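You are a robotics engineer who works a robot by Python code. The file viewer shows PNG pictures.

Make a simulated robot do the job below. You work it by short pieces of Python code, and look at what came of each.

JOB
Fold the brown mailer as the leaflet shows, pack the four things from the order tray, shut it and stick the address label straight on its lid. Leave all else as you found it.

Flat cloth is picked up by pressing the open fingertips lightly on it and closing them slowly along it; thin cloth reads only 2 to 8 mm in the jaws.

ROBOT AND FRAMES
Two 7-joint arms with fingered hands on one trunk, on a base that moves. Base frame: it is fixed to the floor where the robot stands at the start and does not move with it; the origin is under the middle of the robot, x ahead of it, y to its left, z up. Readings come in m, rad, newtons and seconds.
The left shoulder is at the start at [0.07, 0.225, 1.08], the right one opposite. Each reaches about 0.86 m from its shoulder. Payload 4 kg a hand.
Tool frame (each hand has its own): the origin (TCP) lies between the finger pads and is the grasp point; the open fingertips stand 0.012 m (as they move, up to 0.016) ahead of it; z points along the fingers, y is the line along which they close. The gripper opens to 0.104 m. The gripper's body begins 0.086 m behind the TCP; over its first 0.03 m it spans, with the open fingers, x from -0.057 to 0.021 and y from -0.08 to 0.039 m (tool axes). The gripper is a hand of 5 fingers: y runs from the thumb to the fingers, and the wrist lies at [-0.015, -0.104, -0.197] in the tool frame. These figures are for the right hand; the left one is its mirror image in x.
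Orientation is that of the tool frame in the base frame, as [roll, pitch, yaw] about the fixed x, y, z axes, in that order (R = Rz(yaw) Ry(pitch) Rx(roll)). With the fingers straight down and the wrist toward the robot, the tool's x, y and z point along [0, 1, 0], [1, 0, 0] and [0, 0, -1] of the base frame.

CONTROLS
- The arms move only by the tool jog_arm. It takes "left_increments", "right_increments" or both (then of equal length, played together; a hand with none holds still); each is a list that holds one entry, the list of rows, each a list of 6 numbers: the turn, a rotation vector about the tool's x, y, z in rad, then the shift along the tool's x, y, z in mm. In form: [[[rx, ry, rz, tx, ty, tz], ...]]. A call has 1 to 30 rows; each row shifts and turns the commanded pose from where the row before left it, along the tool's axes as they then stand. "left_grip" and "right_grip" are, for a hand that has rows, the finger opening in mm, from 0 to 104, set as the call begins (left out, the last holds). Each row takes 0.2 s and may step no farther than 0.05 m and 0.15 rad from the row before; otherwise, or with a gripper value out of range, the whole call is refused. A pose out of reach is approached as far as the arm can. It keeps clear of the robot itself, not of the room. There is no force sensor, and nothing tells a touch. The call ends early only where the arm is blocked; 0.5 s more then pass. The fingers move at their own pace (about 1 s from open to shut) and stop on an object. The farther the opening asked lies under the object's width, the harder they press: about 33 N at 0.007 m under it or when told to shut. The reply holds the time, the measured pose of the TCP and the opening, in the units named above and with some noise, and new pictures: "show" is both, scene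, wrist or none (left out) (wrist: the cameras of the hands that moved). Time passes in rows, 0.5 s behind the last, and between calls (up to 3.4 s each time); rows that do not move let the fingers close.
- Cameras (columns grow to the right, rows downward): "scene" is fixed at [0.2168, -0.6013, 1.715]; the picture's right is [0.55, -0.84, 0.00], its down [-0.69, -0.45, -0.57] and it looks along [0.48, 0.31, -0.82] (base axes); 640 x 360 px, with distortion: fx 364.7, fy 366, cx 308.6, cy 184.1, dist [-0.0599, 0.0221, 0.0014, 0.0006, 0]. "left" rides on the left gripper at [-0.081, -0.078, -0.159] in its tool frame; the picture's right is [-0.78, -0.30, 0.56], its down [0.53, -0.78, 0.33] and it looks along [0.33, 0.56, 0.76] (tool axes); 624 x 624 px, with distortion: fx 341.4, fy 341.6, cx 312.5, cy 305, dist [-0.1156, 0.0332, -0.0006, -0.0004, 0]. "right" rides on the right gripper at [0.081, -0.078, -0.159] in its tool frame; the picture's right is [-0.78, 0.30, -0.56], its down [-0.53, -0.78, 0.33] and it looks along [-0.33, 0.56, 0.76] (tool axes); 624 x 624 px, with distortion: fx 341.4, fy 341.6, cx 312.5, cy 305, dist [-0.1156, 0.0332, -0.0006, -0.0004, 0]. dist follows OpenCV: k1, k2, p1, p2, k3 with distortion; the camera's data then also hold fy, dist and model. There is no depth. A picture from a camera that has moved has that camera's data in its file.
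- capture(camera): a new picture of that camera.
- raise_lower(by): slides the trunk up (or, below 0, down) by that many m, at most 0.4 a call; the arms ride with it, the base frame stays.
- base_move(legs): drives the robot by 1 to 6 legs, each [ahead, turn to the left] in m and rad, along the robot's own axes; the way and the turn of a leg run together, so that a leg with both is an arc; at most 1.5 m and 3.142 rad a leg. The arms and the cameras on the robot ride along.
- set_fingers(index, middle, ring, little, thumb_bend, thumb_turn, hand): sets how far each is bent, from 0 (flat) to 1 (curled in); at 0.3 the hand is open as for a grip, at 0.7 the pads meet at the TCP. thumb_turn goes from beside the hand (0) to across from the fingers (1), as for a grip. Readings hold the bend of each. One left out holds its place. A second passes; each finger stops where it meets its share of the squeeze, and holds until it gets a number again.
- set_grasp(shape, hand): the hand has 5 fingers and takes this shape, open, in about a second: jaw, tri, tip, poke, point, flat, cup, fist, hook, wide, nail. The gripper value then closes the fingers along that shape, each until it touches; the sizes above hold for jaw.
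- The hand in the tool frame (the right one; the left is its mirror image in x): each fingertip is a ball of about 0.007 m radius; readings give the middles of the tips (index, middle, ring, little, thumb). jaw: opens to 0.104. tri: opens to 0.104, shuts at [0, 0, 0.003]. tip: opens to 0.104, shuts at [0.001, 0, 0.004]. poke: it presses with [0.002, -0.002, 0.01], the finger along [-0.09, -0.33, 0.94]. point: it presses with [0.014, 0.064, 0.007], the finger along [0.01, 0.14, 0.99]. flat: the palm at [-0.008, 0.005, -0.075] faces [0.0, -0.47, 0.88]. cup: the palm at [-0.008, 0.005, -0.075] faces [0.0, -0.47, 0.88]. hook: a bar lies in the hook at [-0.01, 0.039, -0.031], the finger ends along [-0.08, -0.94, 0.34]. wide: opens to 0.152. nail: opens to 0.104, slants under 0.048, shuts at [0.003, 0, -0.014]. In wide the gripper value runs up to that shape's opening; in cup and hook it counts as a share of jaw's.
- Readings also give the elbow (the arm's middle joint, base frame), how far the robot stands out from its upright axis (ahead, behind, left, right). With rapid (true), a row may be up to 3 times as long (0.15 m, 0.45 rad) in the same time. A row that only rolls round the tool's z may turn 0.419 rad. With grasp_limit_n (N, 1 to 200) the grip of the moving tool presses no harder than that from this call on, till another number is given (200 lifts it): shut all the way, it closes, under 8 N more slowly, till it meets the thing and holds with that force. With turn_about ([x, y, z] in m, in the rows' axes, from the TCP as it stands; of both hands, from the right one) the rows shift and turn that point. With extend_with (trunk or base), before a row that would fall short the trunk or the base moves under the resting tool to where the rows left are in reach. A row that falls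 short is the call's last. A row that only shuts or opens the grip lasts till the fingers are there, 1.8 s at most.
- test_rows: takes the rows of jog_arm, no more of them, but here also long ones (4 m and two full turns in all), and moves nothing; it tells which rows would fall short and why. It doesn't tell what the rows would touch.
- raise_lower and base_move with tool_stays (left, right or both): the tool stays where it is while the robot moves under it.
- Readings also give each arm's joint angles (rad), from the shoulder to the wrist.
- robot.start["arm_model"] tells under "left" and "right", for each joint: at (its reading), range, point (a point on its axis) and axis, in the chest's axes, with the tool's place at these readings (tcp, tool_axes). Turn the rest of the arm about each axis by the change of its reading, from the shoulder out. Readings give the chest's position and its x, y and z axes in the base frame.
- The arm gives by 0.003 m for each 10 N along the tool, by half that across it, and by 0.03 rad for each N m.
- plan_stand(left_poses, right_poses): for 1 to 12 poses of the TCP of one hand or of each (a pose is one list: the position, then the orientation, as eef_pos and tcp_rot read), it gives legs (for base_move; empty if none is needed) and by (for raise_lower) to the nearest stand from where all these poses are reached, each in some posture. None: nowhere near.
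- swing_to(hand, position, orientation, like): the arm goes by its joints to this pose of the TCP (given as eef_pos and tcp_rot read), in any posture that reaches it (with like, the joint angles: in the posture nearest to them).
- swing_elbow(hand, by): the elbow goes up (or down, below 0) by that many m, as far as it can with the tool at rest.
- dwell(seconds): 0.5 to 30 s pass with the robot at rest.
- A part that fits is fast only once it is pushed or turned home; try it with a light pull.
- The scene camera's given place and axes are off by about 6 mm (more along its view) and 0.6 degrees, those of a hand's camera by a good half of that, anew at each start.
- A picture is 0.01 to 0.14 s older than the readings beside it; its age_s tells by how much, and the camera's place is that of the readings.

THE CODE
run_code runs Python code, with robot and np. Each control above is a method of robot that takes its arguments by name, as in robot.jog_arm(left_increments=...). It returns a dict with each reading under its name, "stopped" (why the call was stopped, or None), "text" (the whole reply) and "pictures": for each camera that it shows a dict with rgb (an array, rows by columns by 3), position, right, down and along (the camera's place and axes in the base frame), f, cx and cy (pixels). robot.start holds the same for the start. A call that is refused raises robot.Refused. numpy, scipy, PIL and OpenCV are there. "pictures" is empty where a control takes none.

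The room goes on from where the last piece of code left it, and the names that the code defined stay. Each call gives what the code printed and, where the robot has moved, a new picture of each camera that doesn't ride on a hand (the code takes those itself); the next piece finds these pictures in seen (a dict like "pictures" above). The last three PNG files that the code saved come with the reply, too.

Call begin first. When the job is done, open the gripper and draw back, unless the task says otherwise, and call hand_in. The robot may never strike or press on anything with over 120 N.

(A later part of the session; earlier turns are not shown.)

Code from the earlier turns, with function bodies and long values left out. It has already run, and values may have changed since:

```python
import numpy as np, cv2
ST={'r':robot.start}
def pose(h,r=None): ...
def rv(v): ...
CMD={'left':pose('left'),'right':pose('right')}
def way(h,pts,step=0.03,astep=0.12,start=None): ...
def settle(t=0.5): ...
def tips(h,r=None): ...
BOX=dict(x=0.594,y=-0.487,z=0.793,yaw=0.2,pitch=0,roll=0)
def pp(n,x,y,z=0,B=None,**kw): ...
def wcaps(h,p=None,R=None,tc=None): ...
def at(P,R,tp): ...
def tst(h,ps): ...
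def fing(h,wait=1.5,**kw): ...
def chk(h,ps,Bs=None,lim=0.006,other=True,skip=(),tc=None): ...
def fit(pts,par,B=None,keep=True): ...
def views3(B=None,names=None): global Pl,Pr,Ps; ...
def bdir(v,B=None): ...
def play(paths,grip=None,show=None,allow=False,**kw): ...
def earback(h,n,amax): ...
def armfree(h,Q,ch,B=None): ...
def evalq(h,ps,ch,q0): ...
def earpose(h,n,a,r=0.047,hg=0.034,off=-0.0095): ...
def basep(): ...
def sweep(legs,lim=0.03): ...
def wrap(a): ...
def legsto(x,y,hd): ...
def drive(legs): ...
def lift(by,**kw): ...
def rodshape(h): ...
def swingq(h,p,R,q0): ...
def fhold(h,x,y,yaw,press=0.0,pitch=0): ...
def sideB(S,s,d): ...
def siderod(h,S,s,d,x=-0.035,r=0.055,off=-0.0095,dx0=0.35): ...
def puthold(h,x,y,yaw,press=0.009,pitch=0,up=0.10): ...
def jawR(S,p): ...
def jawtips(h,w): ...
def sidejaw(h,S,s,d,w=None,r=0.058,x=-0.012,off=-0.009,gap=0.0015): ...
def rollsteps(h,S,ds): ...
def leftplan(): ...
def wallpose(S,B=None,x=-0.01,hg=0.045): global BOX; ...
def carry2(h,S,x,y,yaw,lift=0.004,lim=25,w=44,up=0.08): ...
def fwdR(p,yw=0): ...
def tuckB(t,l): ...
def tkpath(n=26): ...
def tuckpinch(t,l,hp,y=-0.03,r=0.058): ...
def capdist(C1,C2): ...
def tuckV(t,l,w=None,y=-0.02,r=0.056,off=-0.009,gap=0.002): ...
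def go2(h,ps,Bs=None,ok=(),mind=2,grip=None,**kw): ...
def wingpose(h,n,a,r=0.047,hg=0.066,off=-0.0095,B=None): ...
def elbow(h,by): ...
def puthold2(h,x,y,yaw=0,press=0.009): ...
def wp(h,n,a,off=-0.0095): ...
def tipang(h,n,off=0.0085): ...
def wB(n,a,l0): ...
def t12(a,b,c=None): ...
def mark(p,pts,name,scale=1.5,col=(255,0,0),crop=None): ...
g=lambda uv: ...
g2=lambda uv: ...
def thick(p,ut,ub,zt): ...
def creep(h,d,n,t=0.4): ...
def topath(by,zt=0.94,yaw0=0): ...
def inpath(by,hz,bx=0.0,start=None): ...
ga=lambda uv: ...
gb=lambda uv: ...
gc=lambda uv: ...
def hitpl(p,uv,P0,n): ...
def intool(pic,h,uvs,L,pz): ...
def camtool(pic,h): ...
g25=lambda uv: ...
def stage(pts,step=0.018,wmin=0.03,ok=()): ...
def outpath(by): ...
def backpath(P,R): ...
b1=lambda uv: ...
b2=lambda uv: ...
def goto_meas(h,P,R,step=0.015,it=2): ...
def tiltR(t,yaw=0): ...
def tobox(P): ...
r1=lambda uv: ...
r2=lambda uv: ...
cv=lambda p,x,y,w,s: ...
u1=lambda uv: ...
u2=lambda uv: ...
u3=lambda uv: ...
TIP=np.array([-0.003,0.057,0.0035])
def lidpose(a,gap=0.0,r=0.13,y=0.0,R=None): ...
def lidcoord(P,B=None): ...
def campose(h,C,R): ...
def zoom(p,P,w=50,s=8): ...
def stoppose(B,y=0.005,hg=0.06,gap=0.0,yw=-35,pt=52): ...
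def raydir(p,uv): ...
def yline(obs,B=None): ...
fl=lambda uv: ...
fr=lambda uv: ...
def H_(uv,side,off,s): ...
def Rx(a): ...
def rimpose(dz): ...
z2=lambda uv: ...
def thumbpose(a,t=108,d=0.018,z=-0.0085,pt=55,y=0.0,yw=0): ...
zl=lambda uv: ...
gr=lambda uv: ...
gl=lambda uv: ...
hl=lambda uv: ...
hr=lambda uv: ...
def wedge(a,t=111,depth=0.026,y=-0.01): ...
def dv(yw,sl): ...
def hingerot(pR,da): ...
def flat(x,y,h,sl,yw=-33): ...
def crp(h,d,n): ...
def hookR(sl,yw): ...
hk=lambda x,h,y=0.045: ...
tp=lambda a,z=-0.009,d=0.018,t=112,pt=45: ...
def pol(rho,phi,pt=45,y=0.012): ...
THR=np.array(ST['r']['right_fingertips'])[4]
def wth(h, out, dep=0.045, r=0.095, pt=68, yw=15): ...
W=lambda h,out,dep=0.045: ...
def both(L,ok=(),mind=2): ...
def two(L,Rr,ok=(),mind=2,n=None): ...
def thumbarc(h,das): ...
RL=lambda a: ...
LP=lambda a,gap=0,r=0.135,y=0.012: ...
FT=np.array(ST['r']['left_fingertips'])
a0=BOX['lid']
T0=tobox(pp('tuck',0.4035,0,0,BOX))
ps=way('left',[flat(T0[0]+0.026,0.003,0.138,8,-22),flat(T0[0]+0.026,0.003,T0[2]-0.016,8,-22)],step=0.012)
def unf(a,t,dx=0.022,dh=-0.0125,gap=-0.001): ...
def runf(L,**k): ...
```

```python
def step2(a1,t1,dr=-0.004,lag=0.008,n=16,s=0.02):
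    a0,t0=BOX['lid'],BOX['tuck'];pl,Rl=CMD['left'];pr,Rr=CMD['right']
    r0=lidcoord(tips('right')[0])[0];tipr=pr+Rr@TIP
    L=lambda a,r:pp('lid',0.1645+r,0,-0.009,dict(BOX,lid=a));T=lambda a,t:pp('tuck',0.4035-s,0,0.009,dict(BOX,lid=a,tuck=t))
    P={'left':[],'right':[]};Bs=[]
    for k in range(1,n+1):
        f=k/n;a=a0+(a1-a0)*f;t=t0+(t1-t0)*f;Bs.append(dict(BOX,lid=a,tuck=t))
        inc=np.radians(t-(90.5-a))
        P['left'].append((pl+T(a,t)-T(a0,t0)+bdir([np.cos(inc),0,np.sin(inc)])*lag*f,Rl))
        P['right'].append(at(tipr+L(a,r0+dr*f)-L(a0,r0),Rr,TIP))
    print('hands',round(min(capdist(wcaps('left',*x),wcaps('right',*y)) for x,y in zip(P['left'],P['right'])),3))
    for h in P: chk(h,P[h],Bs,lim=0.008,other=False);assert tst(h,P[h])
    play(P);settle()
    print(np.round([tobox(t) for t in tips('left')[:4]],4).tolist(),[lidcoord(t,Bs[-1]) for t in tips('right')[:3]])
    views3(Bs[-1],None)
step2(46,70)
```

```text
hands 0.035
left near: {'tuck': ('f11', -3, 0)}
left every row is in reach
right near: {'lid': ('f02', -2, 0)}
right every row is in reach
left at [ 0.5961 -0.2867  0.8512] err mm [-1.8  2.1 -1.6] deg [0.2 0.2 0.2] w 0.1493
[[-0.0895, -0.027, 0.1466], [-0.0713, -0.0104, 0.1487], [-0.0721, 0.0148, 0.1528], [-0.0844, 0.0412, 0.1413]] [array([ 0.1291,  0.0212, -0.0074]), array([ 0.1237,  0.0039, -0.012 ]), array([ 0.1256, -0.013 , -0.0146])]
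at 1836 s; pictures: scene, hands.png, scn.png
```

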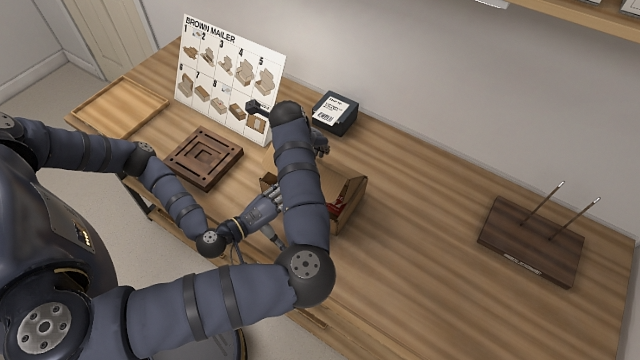

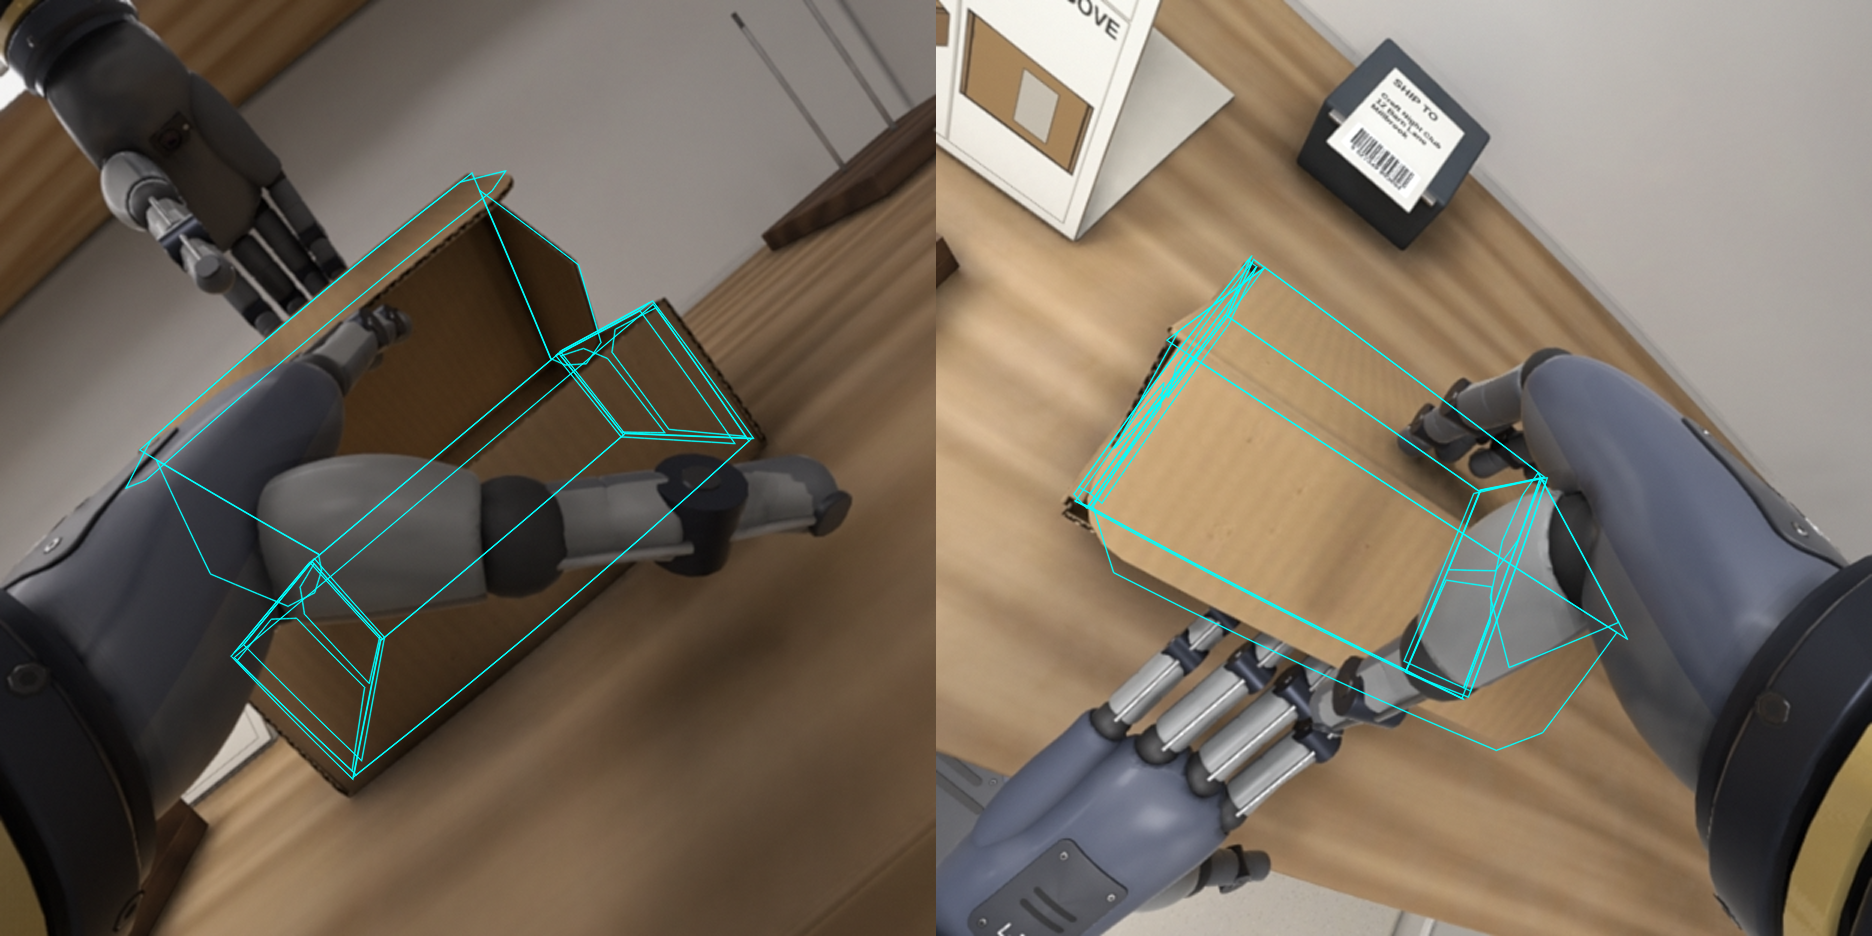

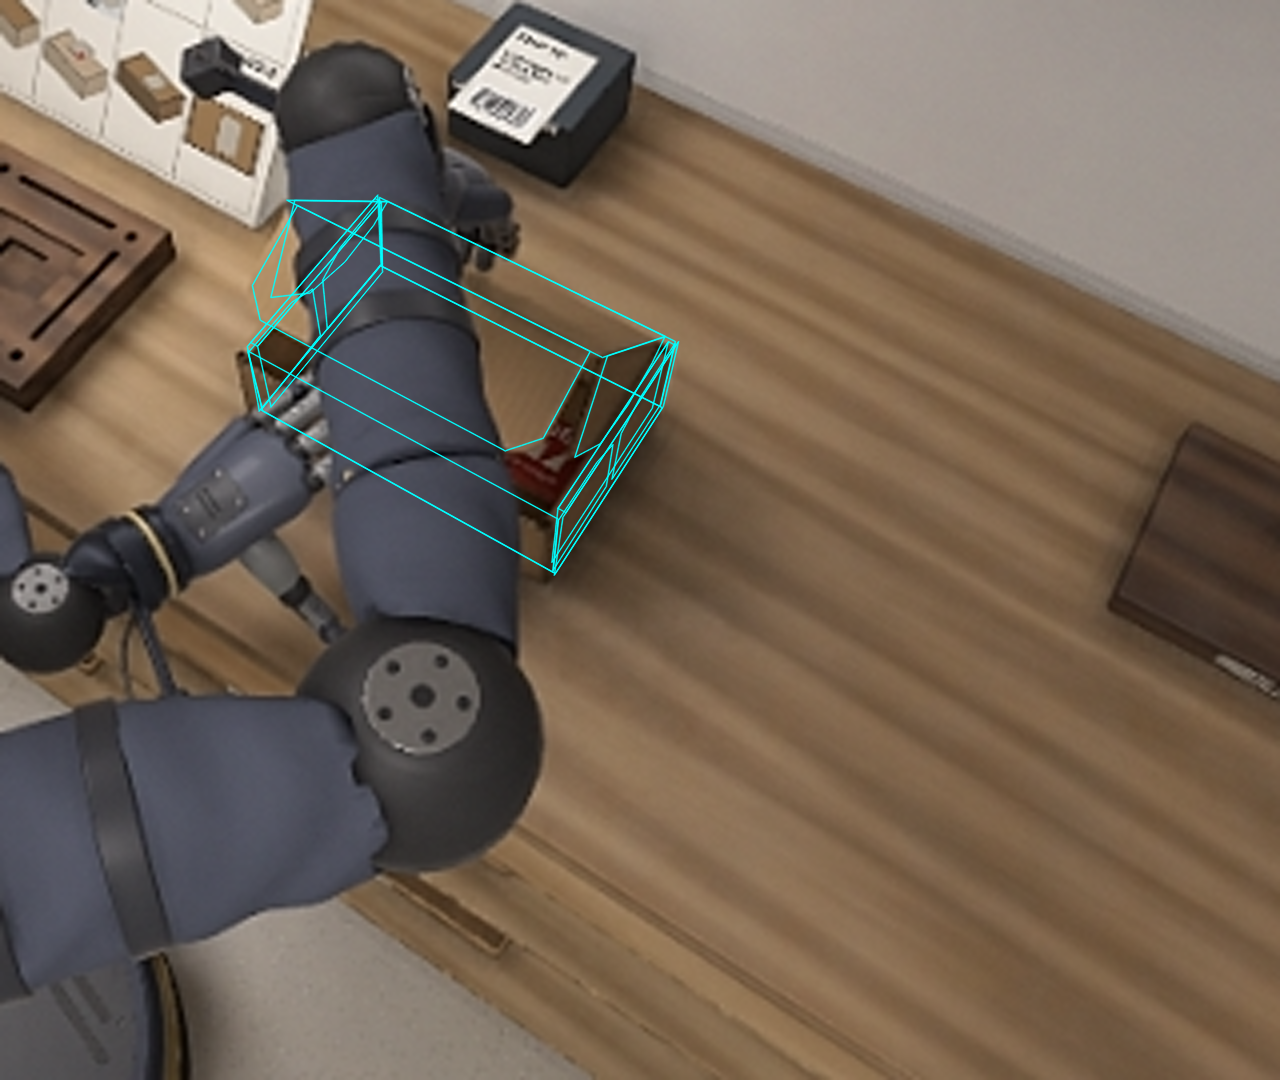

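```python
BOX.update(x=BOX['x']-0.006,lid=43.5,tuck=80)
fit([('h',(667,298),'front',(-0.164,-0.1275)),('h',(349,797),'front',(-0.0815,0.1275)),('h',(474,175),'lid',(0.324,-0.1175)),('h',(1063,514),'front',(-0.164,0.1275)),('h',(1246,263),'back',(0.1645,0.1275)),('h',(1170,327),'lid',(0.324,0.1175)),('h',(511,178),'tuck',(0.386,-0.109)),('h',(1118,557),'tuck',(0.4035,0.092))],['x','y','yaw','lid','tuck'],BOX,True)
print(tobox(pp('tuck',0.4035,0,0,BOX)))
step2(52,53,lag=0.004,n=18)
```

```text
{'x': 0.7175, 'y': -0.2923, 'yaw': 0.4, 'lid': 43.1, 'tuck': 81.9} res [2.5 7.3 7.9 3.6 1.  3.6 2.6 1.7]
[-0.091  0.     0.158]
hands 0.023
left near: {'tuck': ('f01', -1, 0)}
left every row is in reach
right near: {'lid': ('f02', -3, 0)}
right every row is in reach
[[-0.107, -0.0276, 0.1462], [-0.0904, -0.0148, 0.1466], [-0.0897, 0.0127, 0.1476], [-0.1039, 0.0411, 0.1413]] [array([ 0.1231,  0.0209, -0.0045]), array([ 0.1152,  0.0039, -0.011 ]), array([ 0.1167, -0.013 , -0.0139])]
at 1841 s; pictures: scene, hands.png, scn.png
```

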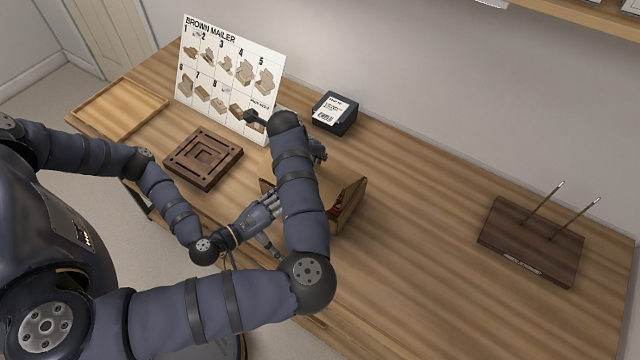

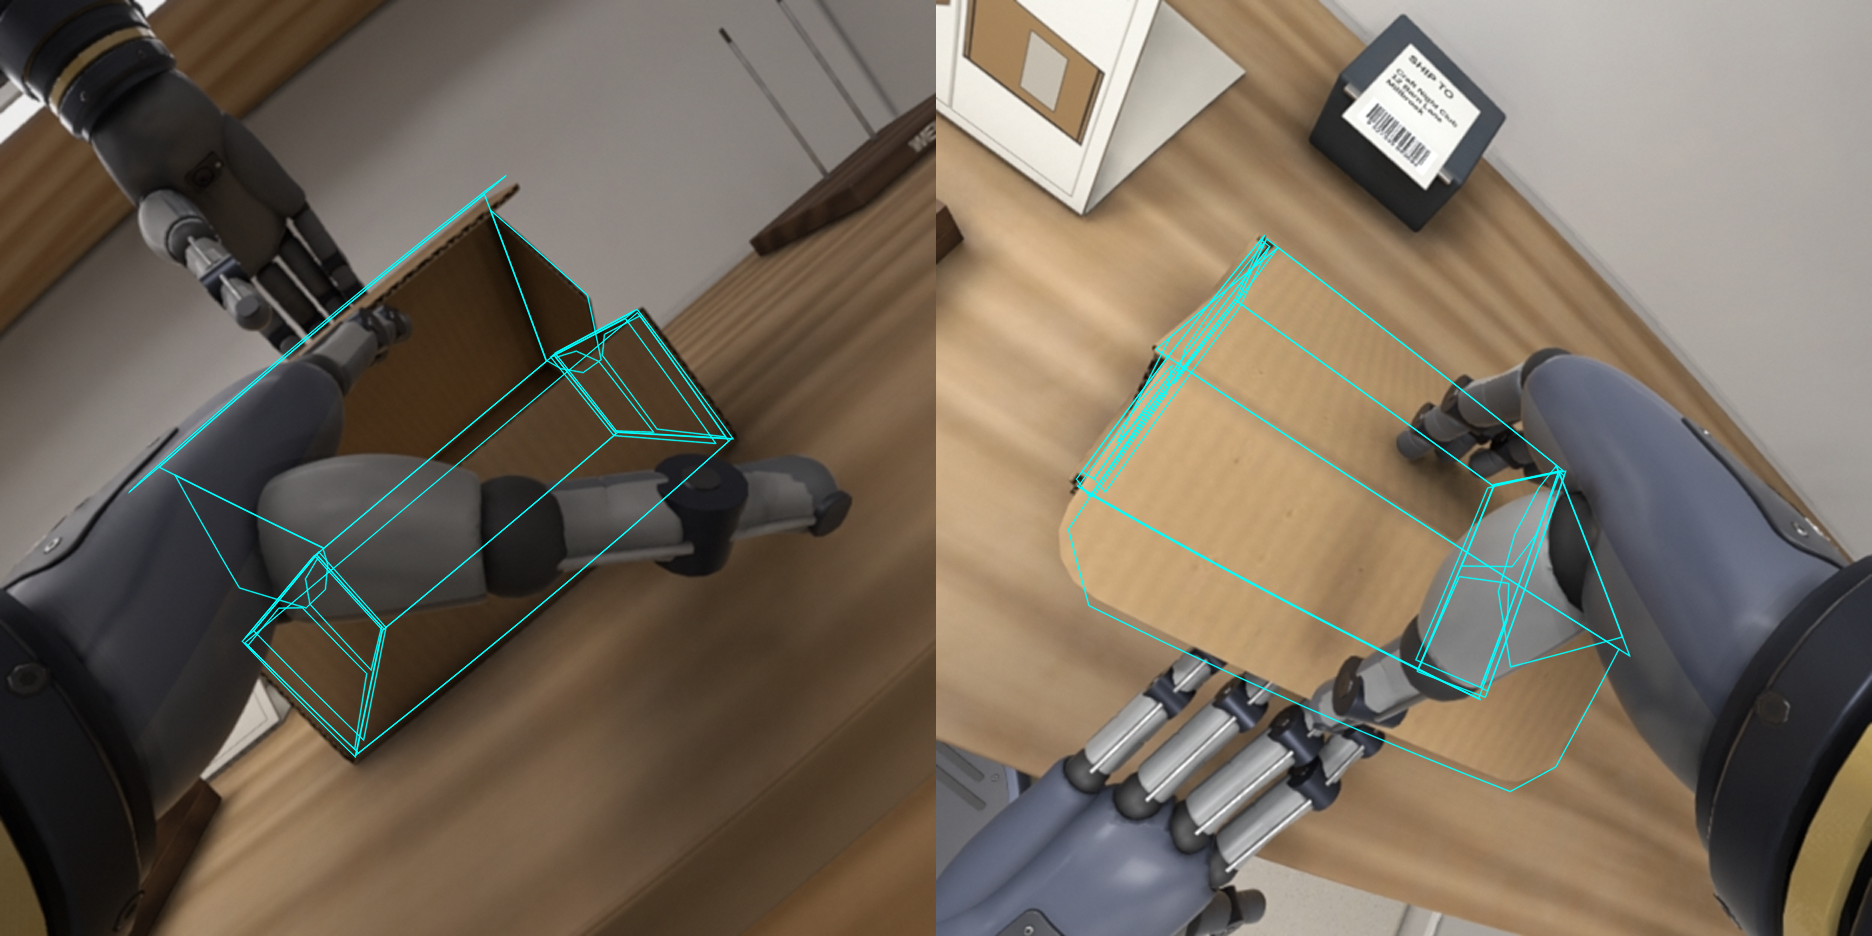

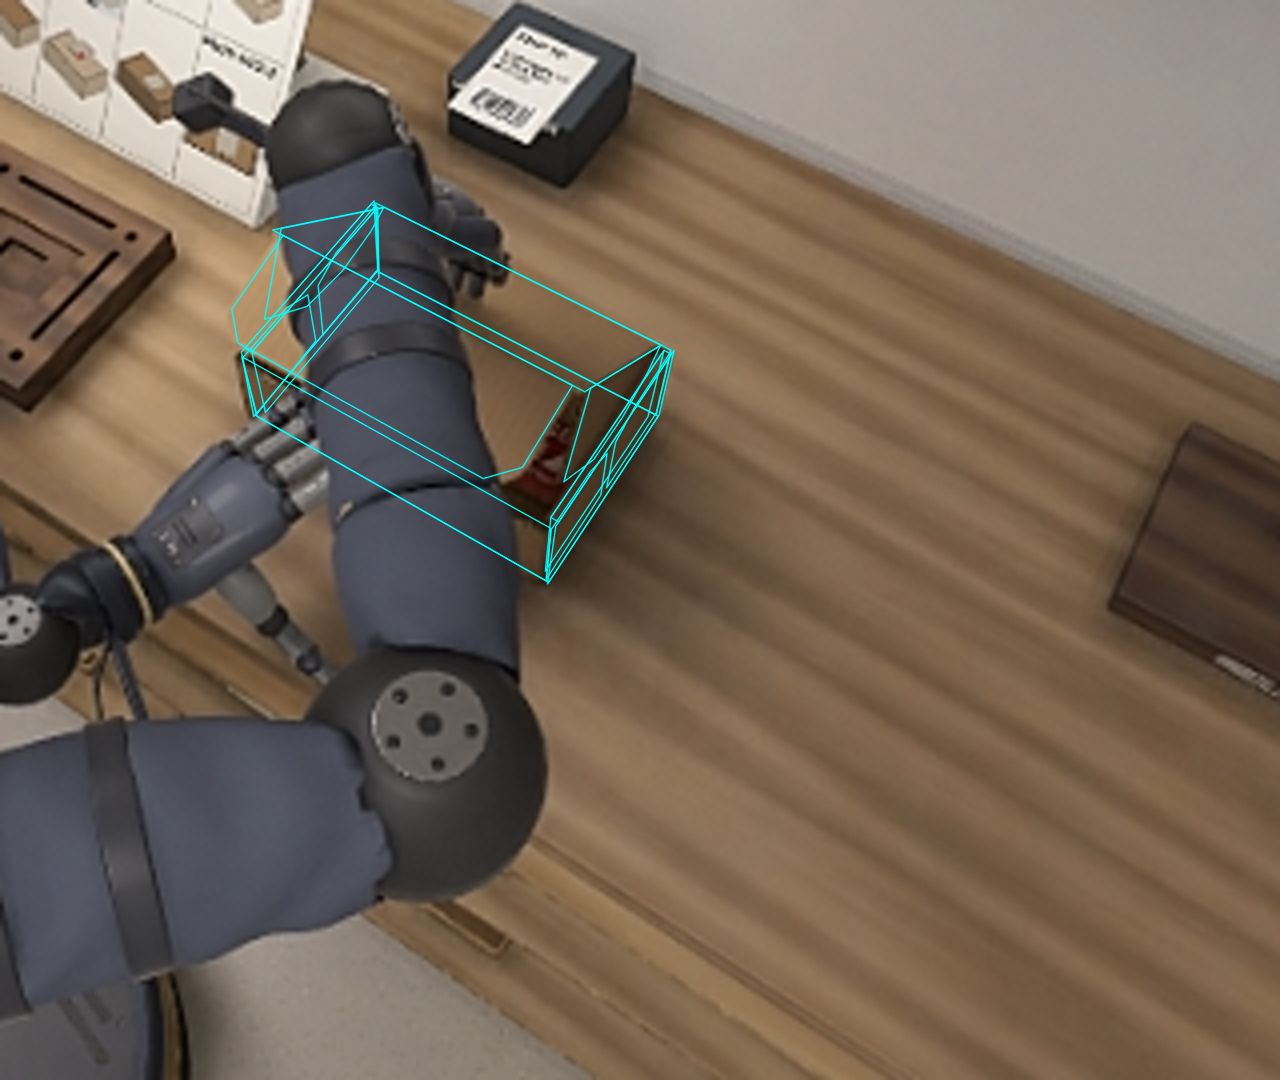

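```python
BOX.update(lid=52,tuck=57)
p,R=CMD['left']
ps=way('left',[(p+bdir([0.002,0,-0.018]),R),(p+bdir([-0.002,0,-0.034]),R),(p+bdir([-0.05,0.01,-0.036]),R)],step=0.006)
go2('left',ps,ok=('tuck',));settle(1.0)
print(np.round([tobox(t) for t in tips('left')[:4]],4).tolist(),np.round([tobox(t) for t in tips('right')],4).tolist())
views3(dict(BOX,tuck=72),None)
```

```text
left near: {'tuck': ('f01', 2, 0), 'table': ('t2', 9, 6)}
left every row is in reach
[[-0.1564, -0.0169, 0.111], [-0.1378, 0.0005, 0.1199], [-0.1393, 0.0244, 0.114], [-0.1527, 0.0528, 0.1084]] [[-0.0057, 0.0208, 0.1635], [-0.0013, 0.0037, 0.1627], [-0.0007, -0.0132, 0.1659], [0.0027, -0.028, 0.1844], [-0.1131, 0.0144, 0.1879]]
at 1846 s; pictures: scene, hands.png, scn.png
```

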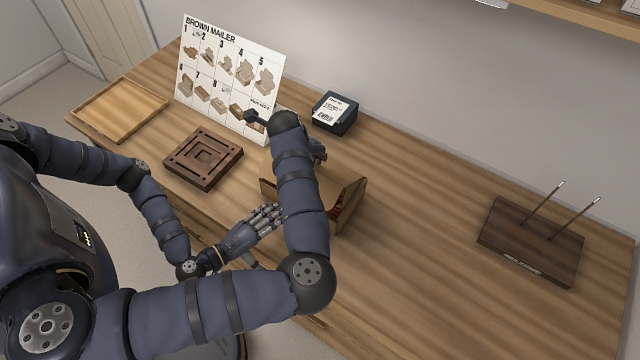

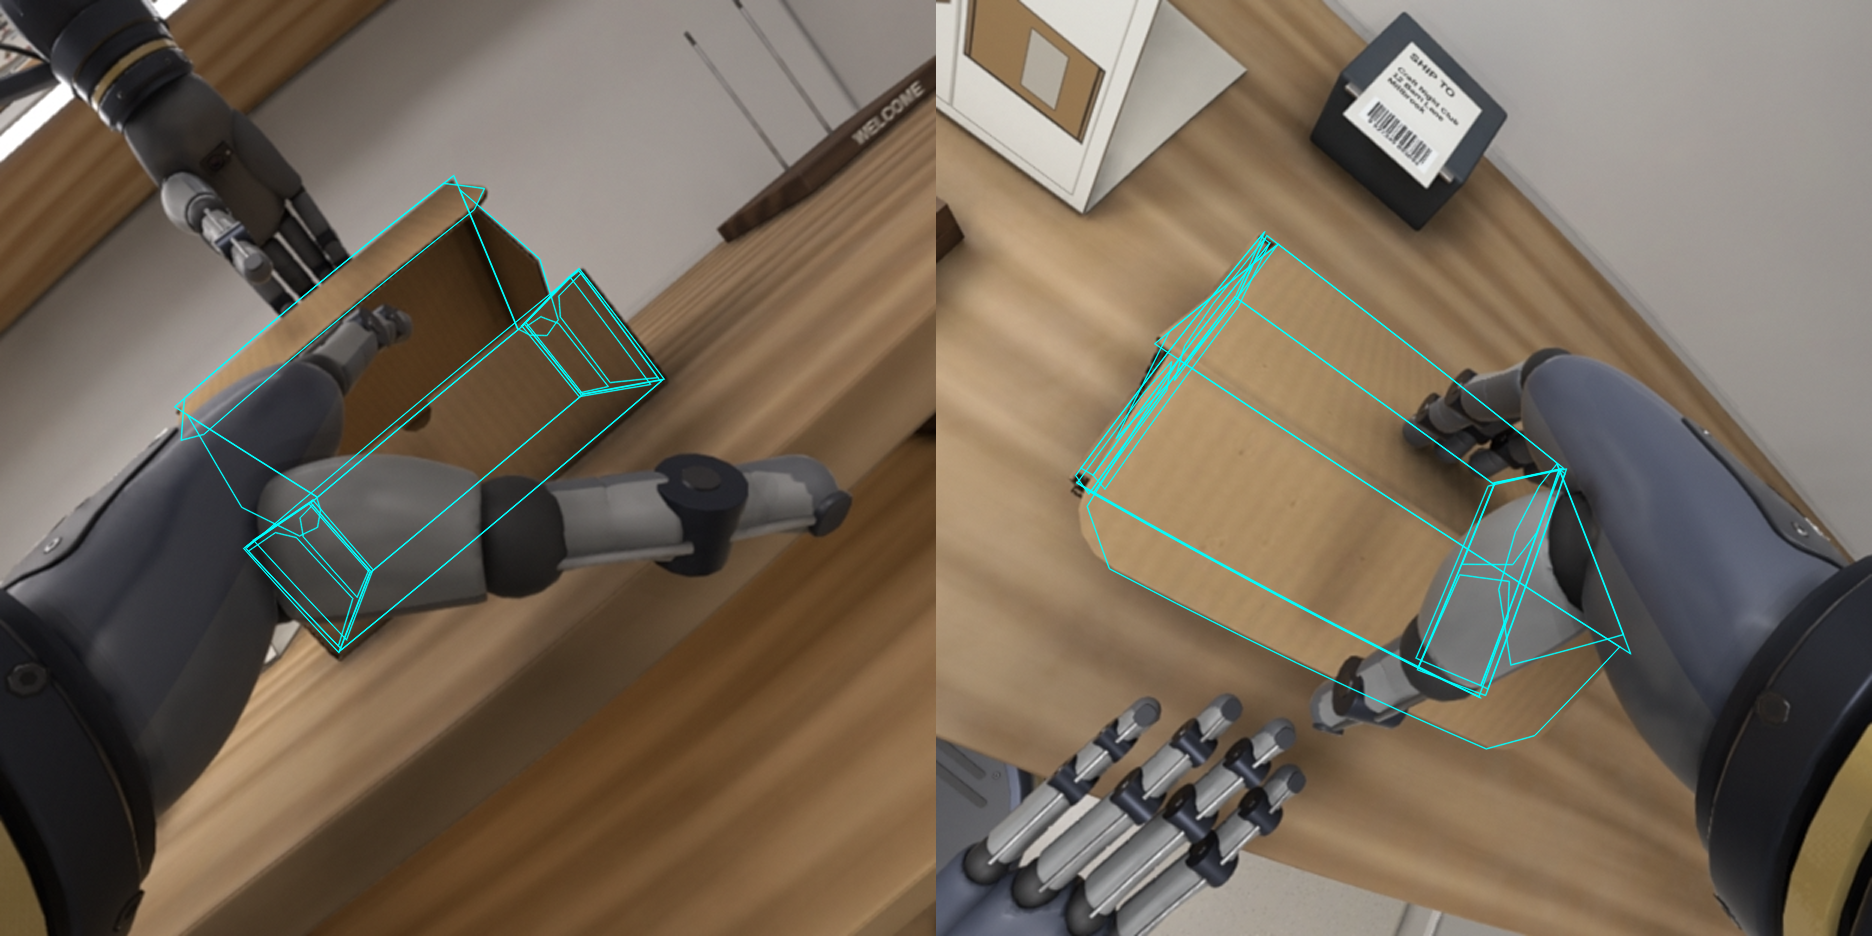

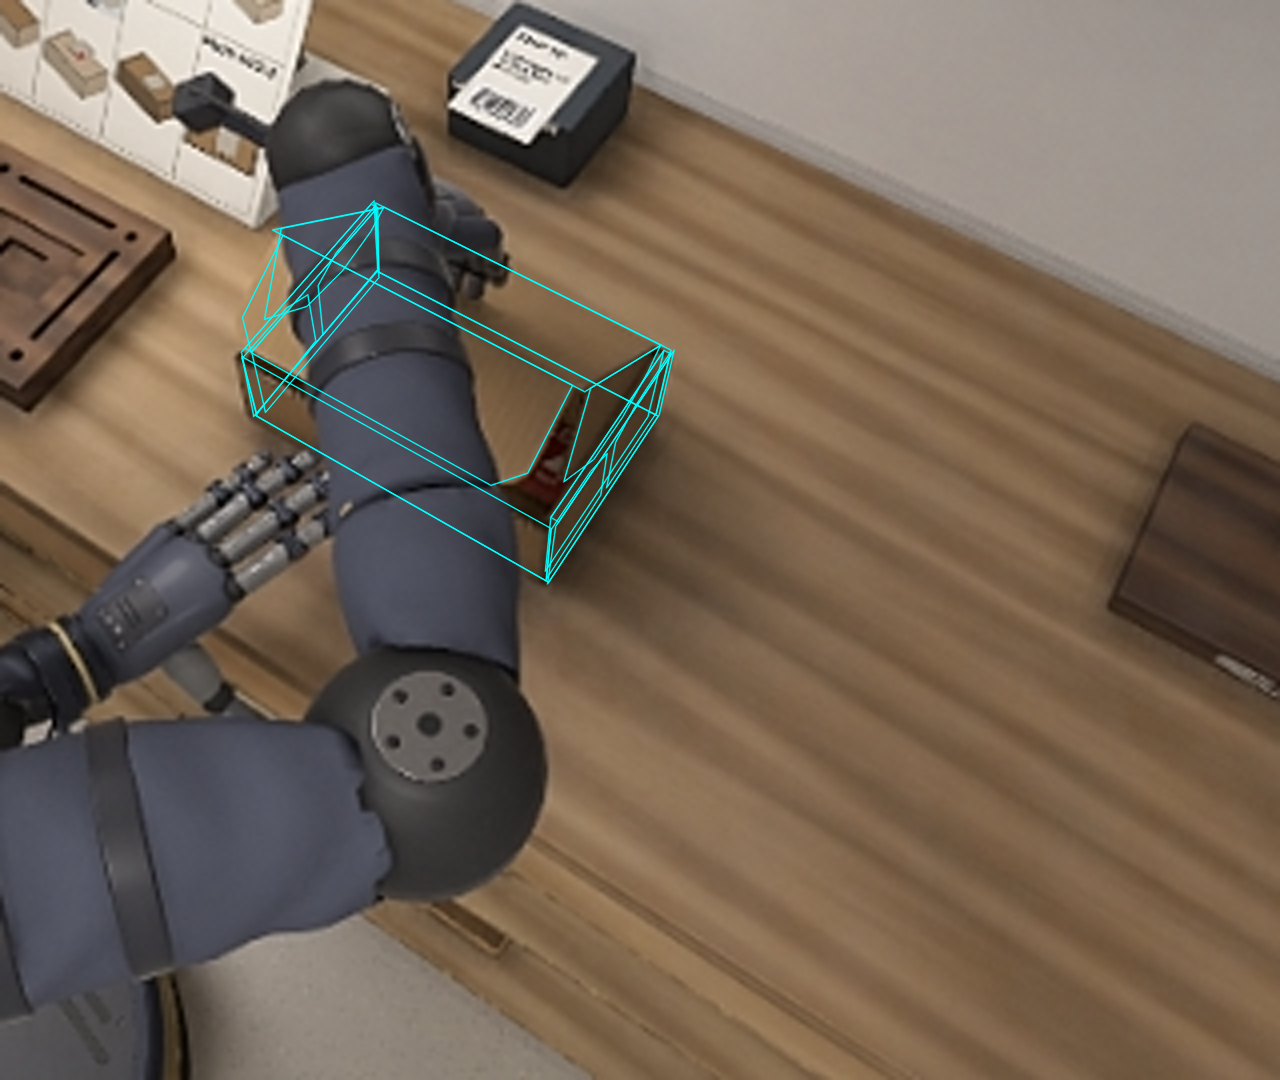

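```python
BOX.update(tuck=73)
fing('left',wait=1.5,index=0,middle=0,ring=0,little=0,thumb_bend=0.3,thumb_turn=0.1)
FT=np.array(ST['r']['left_fingertips']);MID=(FT[1]+FT[2])/2;print(np.round(FT,4))
def rmove(a0,a1,n,dr=0):
    pr,Rr=CMD['right'];tipr=pr+Rr@TIP;r0=lidcoord(tipr,dict(BOX,lid=a0))[0]
    L=lambda a,r:pp('lid',0.1645+r,0,-0.009,dict(BOX,lid=a))
    return [at(tipr+L(a0+(a1-a0)*k/n,r0+dr*k/n)-L(a0,r0),Rr,TIP) for k in range(1,n+1)]
def lp(a,t,z=-0.009,d=0.054,sl=-15,y=0.005):
    T=tobox(pp('tuck',0.326+d,y,z,dict(BOX,lid=a,tuck=t)));return flat(T[0],y,T[2],sl,-22)
play({'right':rmove(52,55.5,4)});settle();BOX['lid']=55.5
ps=way('left',[flat(-0.145,0.01,0.15,-10,-22),lp(55.5,73,-0.015)],step=0.012)
print(min(capdist(wcaps('left',*q),wcaps('right',*pose('right'))) for q in ps))
go2('left',ps,mind=2);settle()
print(np.round([tobox(t) for t in tips('left')[:4]],4).tolist())
views3(BOX,None)
```

```text
[[-0.012   0.096  -0.0246]
 [ 0.0114  0.1091 -0.0218]
 [ 0.0328  0.0971 -0.0243]
 [ 0.0519  0.0762 -0.0366]
 [-0.1054 -0.0347 -0.0672]]
0.00871604584430604
left near: {'other': ('f21', -1, 9), 'tuck': ('f12', 6, 9)}
left every row is in reach
Traceback (most recent call last):
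  File "code313", line 13, in <module>
    go2('left',ps,mind=2);settle()
    ~~~^^^^^^^^^^^^^^^^^^
  File "code139", line 6, in go2
    if bad: raise RuntimeError('would touch %s'%bad)
            ^^^^^^^^^^^^^^^^^^^^^^^^^^^^^^^^^^^^^^^^
RuntimeError: would touch {'other': ('f21', -1, 9)}
at 1850 s; pictures: scene
```

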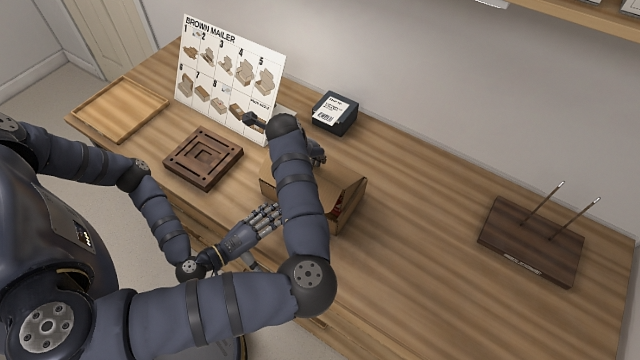

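```python
pr,Rr=CMD['right'];tipr=pr+Rr@TIP
ps=[at(tipr,rv(bdir([0,1,0])*np.radians(k*2.0))@Rr,TIP) for k in range(1,6)]
print(tobox(ps[-1][0]+ps[-1][1]@THR))
go2('right',ps,ok=('lid',));settle()
ps=way('left',[flat(-0.145,0.01,0.15,-10,-22),lp(55.5,73,-0.015)],step=0.012)
go2('left',ps,mind=2);settle()
print(np.round([tobox(t) for t in tips('left')[:4]],4).tolist())
views3(BOX,None)
```

```text
[-0.1113  0.015   0.2009]
right near: {'lid': ('f12', 1, 0)}
right every row is in reach
left near: {'tuck': ('f12', 6, 9)}
left every row is in reach
[[-0.1241, -0.0208, 0.1495], [-0.1029, -0.0049, 0.1546], [-0.1053, 0.0196, 0.1541], [-0.1186, 0.0482, 0.1599]]
at 1856 s; pictures: scene, hands.png, scn.png
```

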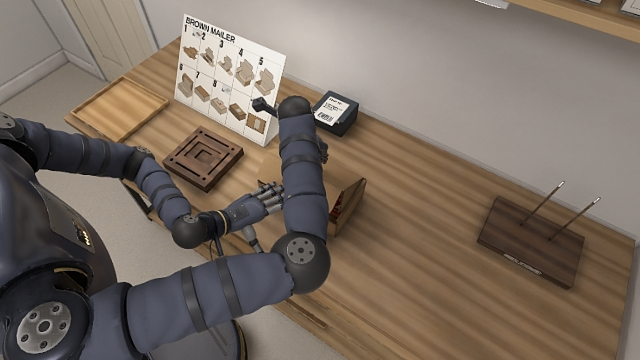

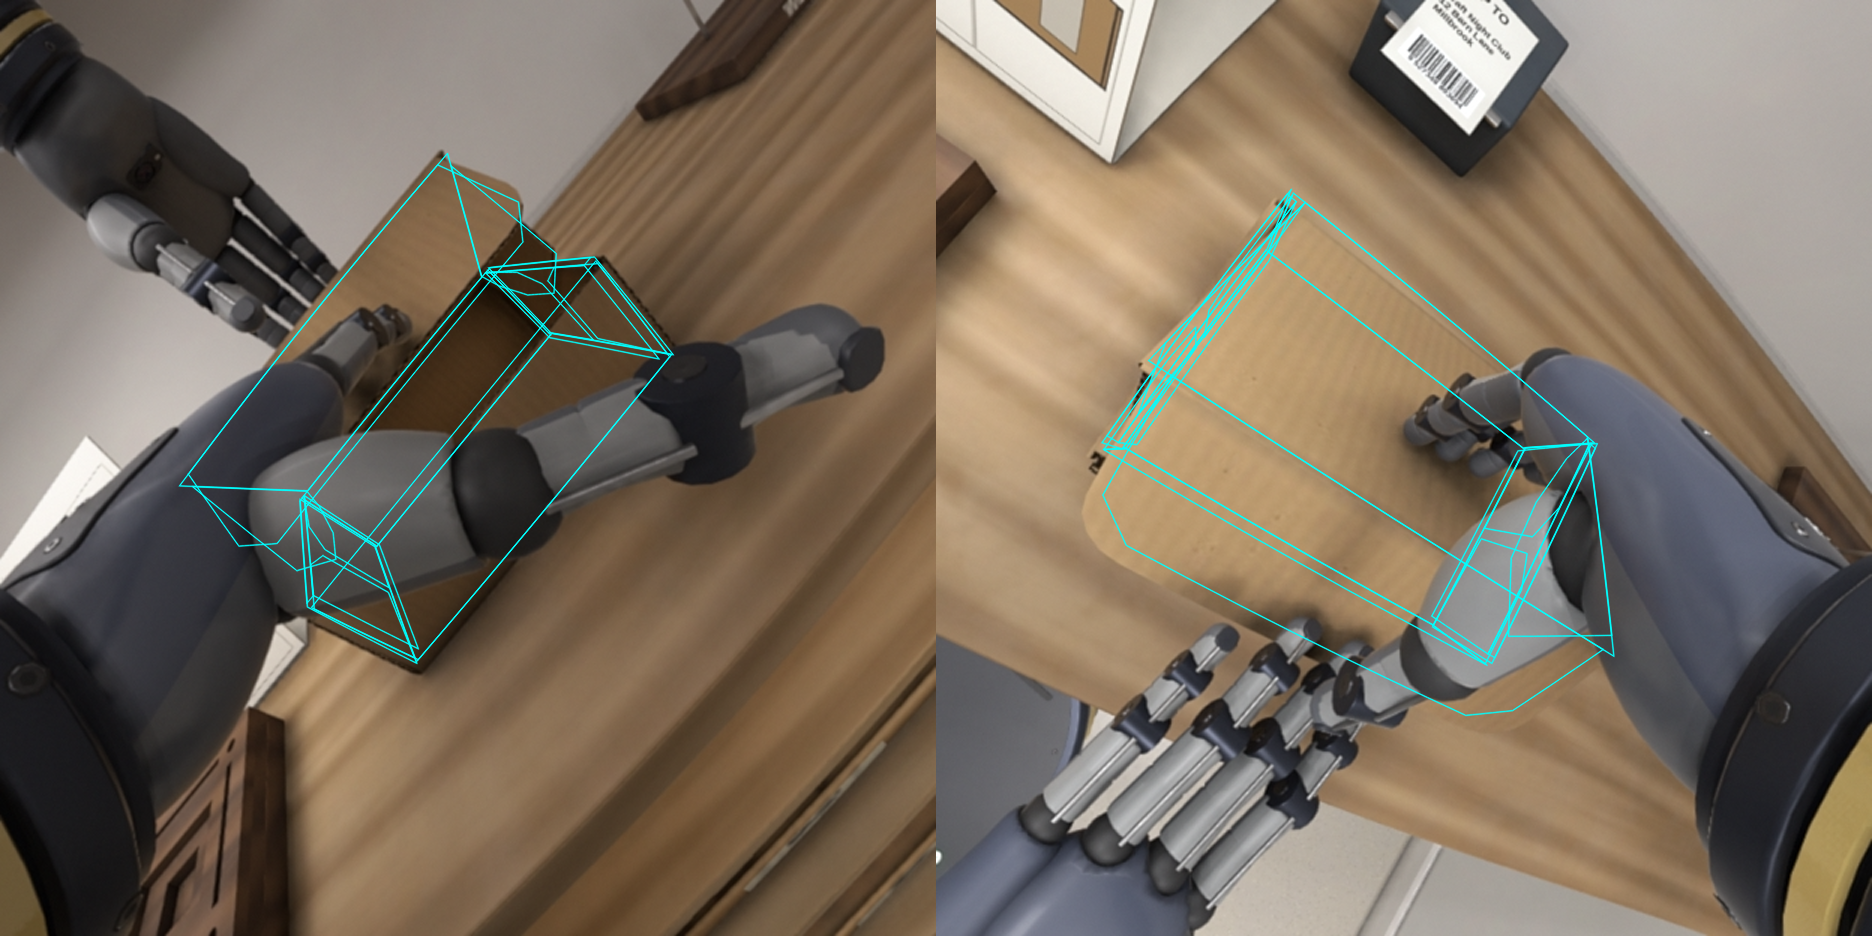

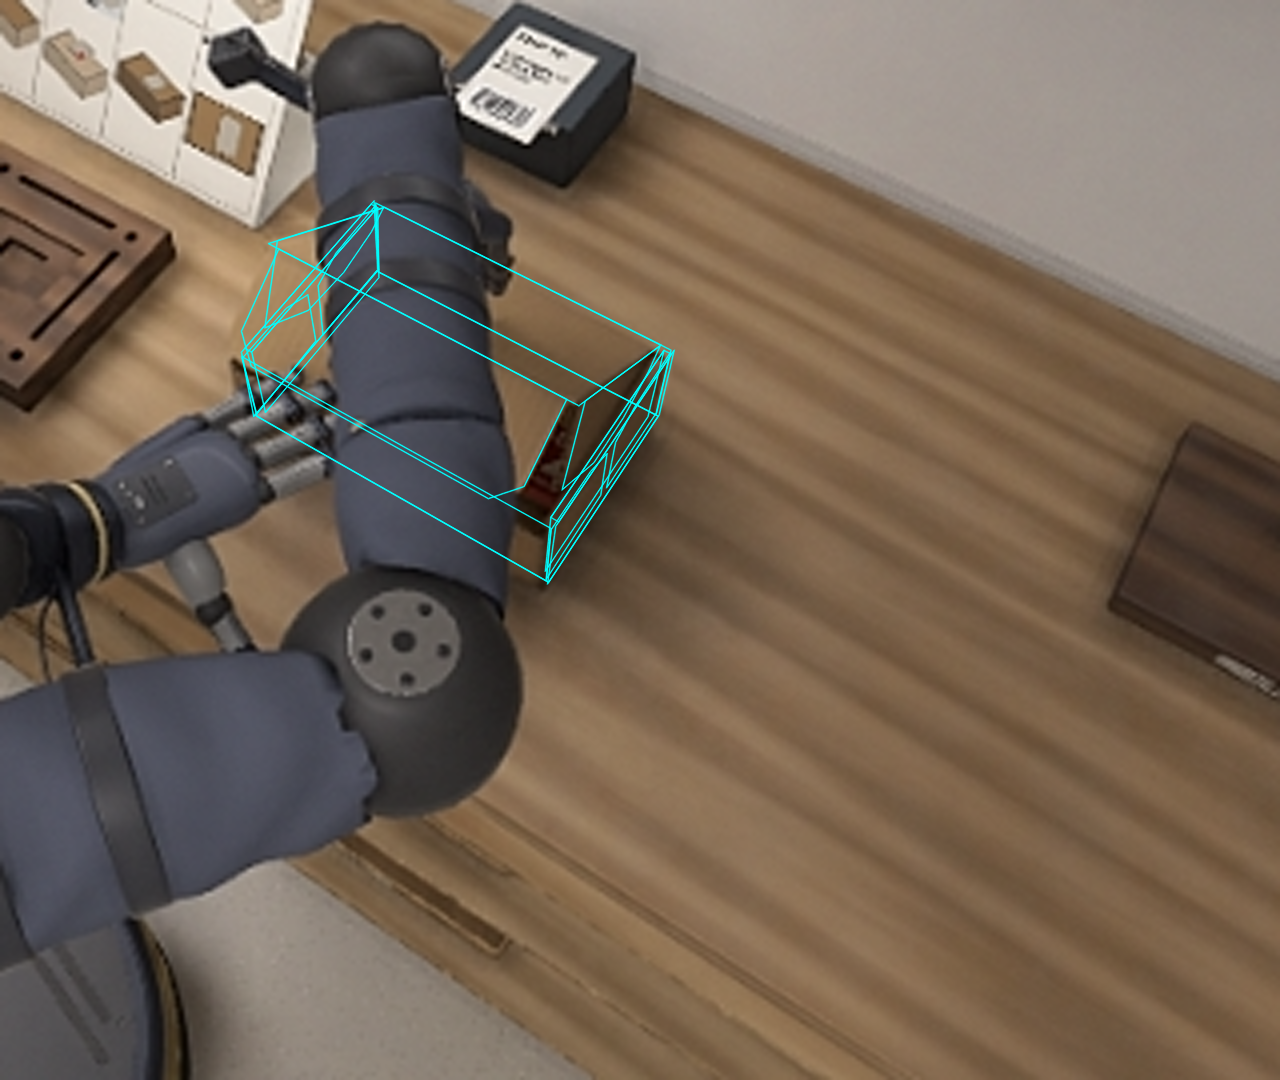

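```python
fit([('h',(1277,202),'back',(0.1645,0.1275)),('h',(1140,366),'lid',(0.324,0.1175)),('h',(1091,463),'front',(-0.164,0.1275)),('h',(604,257),'front',(-0.164,-0.1275)),('h',(418,674),'front',(-0.0815,0.1275)),('h',(441,152),'lid',(0.324,-0.1175))],['x','y','yaw','lid'],BOX,True)
a=BOX['lid']
ps=[lp(a,73,-0.011)]+[lp(a,t) for t in np.arange(75,98.1,1.9)]
go2('left',ps,ok=('tuck',));settle()
print(np.round([tobox(t) for t in tips('left')[:4]],4).tolist(),tobox(pp('tuck',0.38,0,-0.009,dict(BOX,tuck=98))))
views3(dict(BOX,tuck=98),None)
```

```text
{'x': 0.7101, 'y': -0.2914, 'yaw': 1.2, 'lid': 53.2} res [1.8 0.3 1.9 0.4 2.5 3. ]
left near: {'tuck': ('f21', -10, 13), 'other': ('f21', 12, 0)}
left every row is in reach
[[-0.1022, -0.0216, 0.1347], [-0.0835, -0.0031, 0.1347], [-0.0826, 0.0183, 0.14], [-0.0966, 0.0467, 0.1471]] [-0.0805 -0.      0.1382]
at 1861 s; pictures: scene, hands.png, scn.png
```

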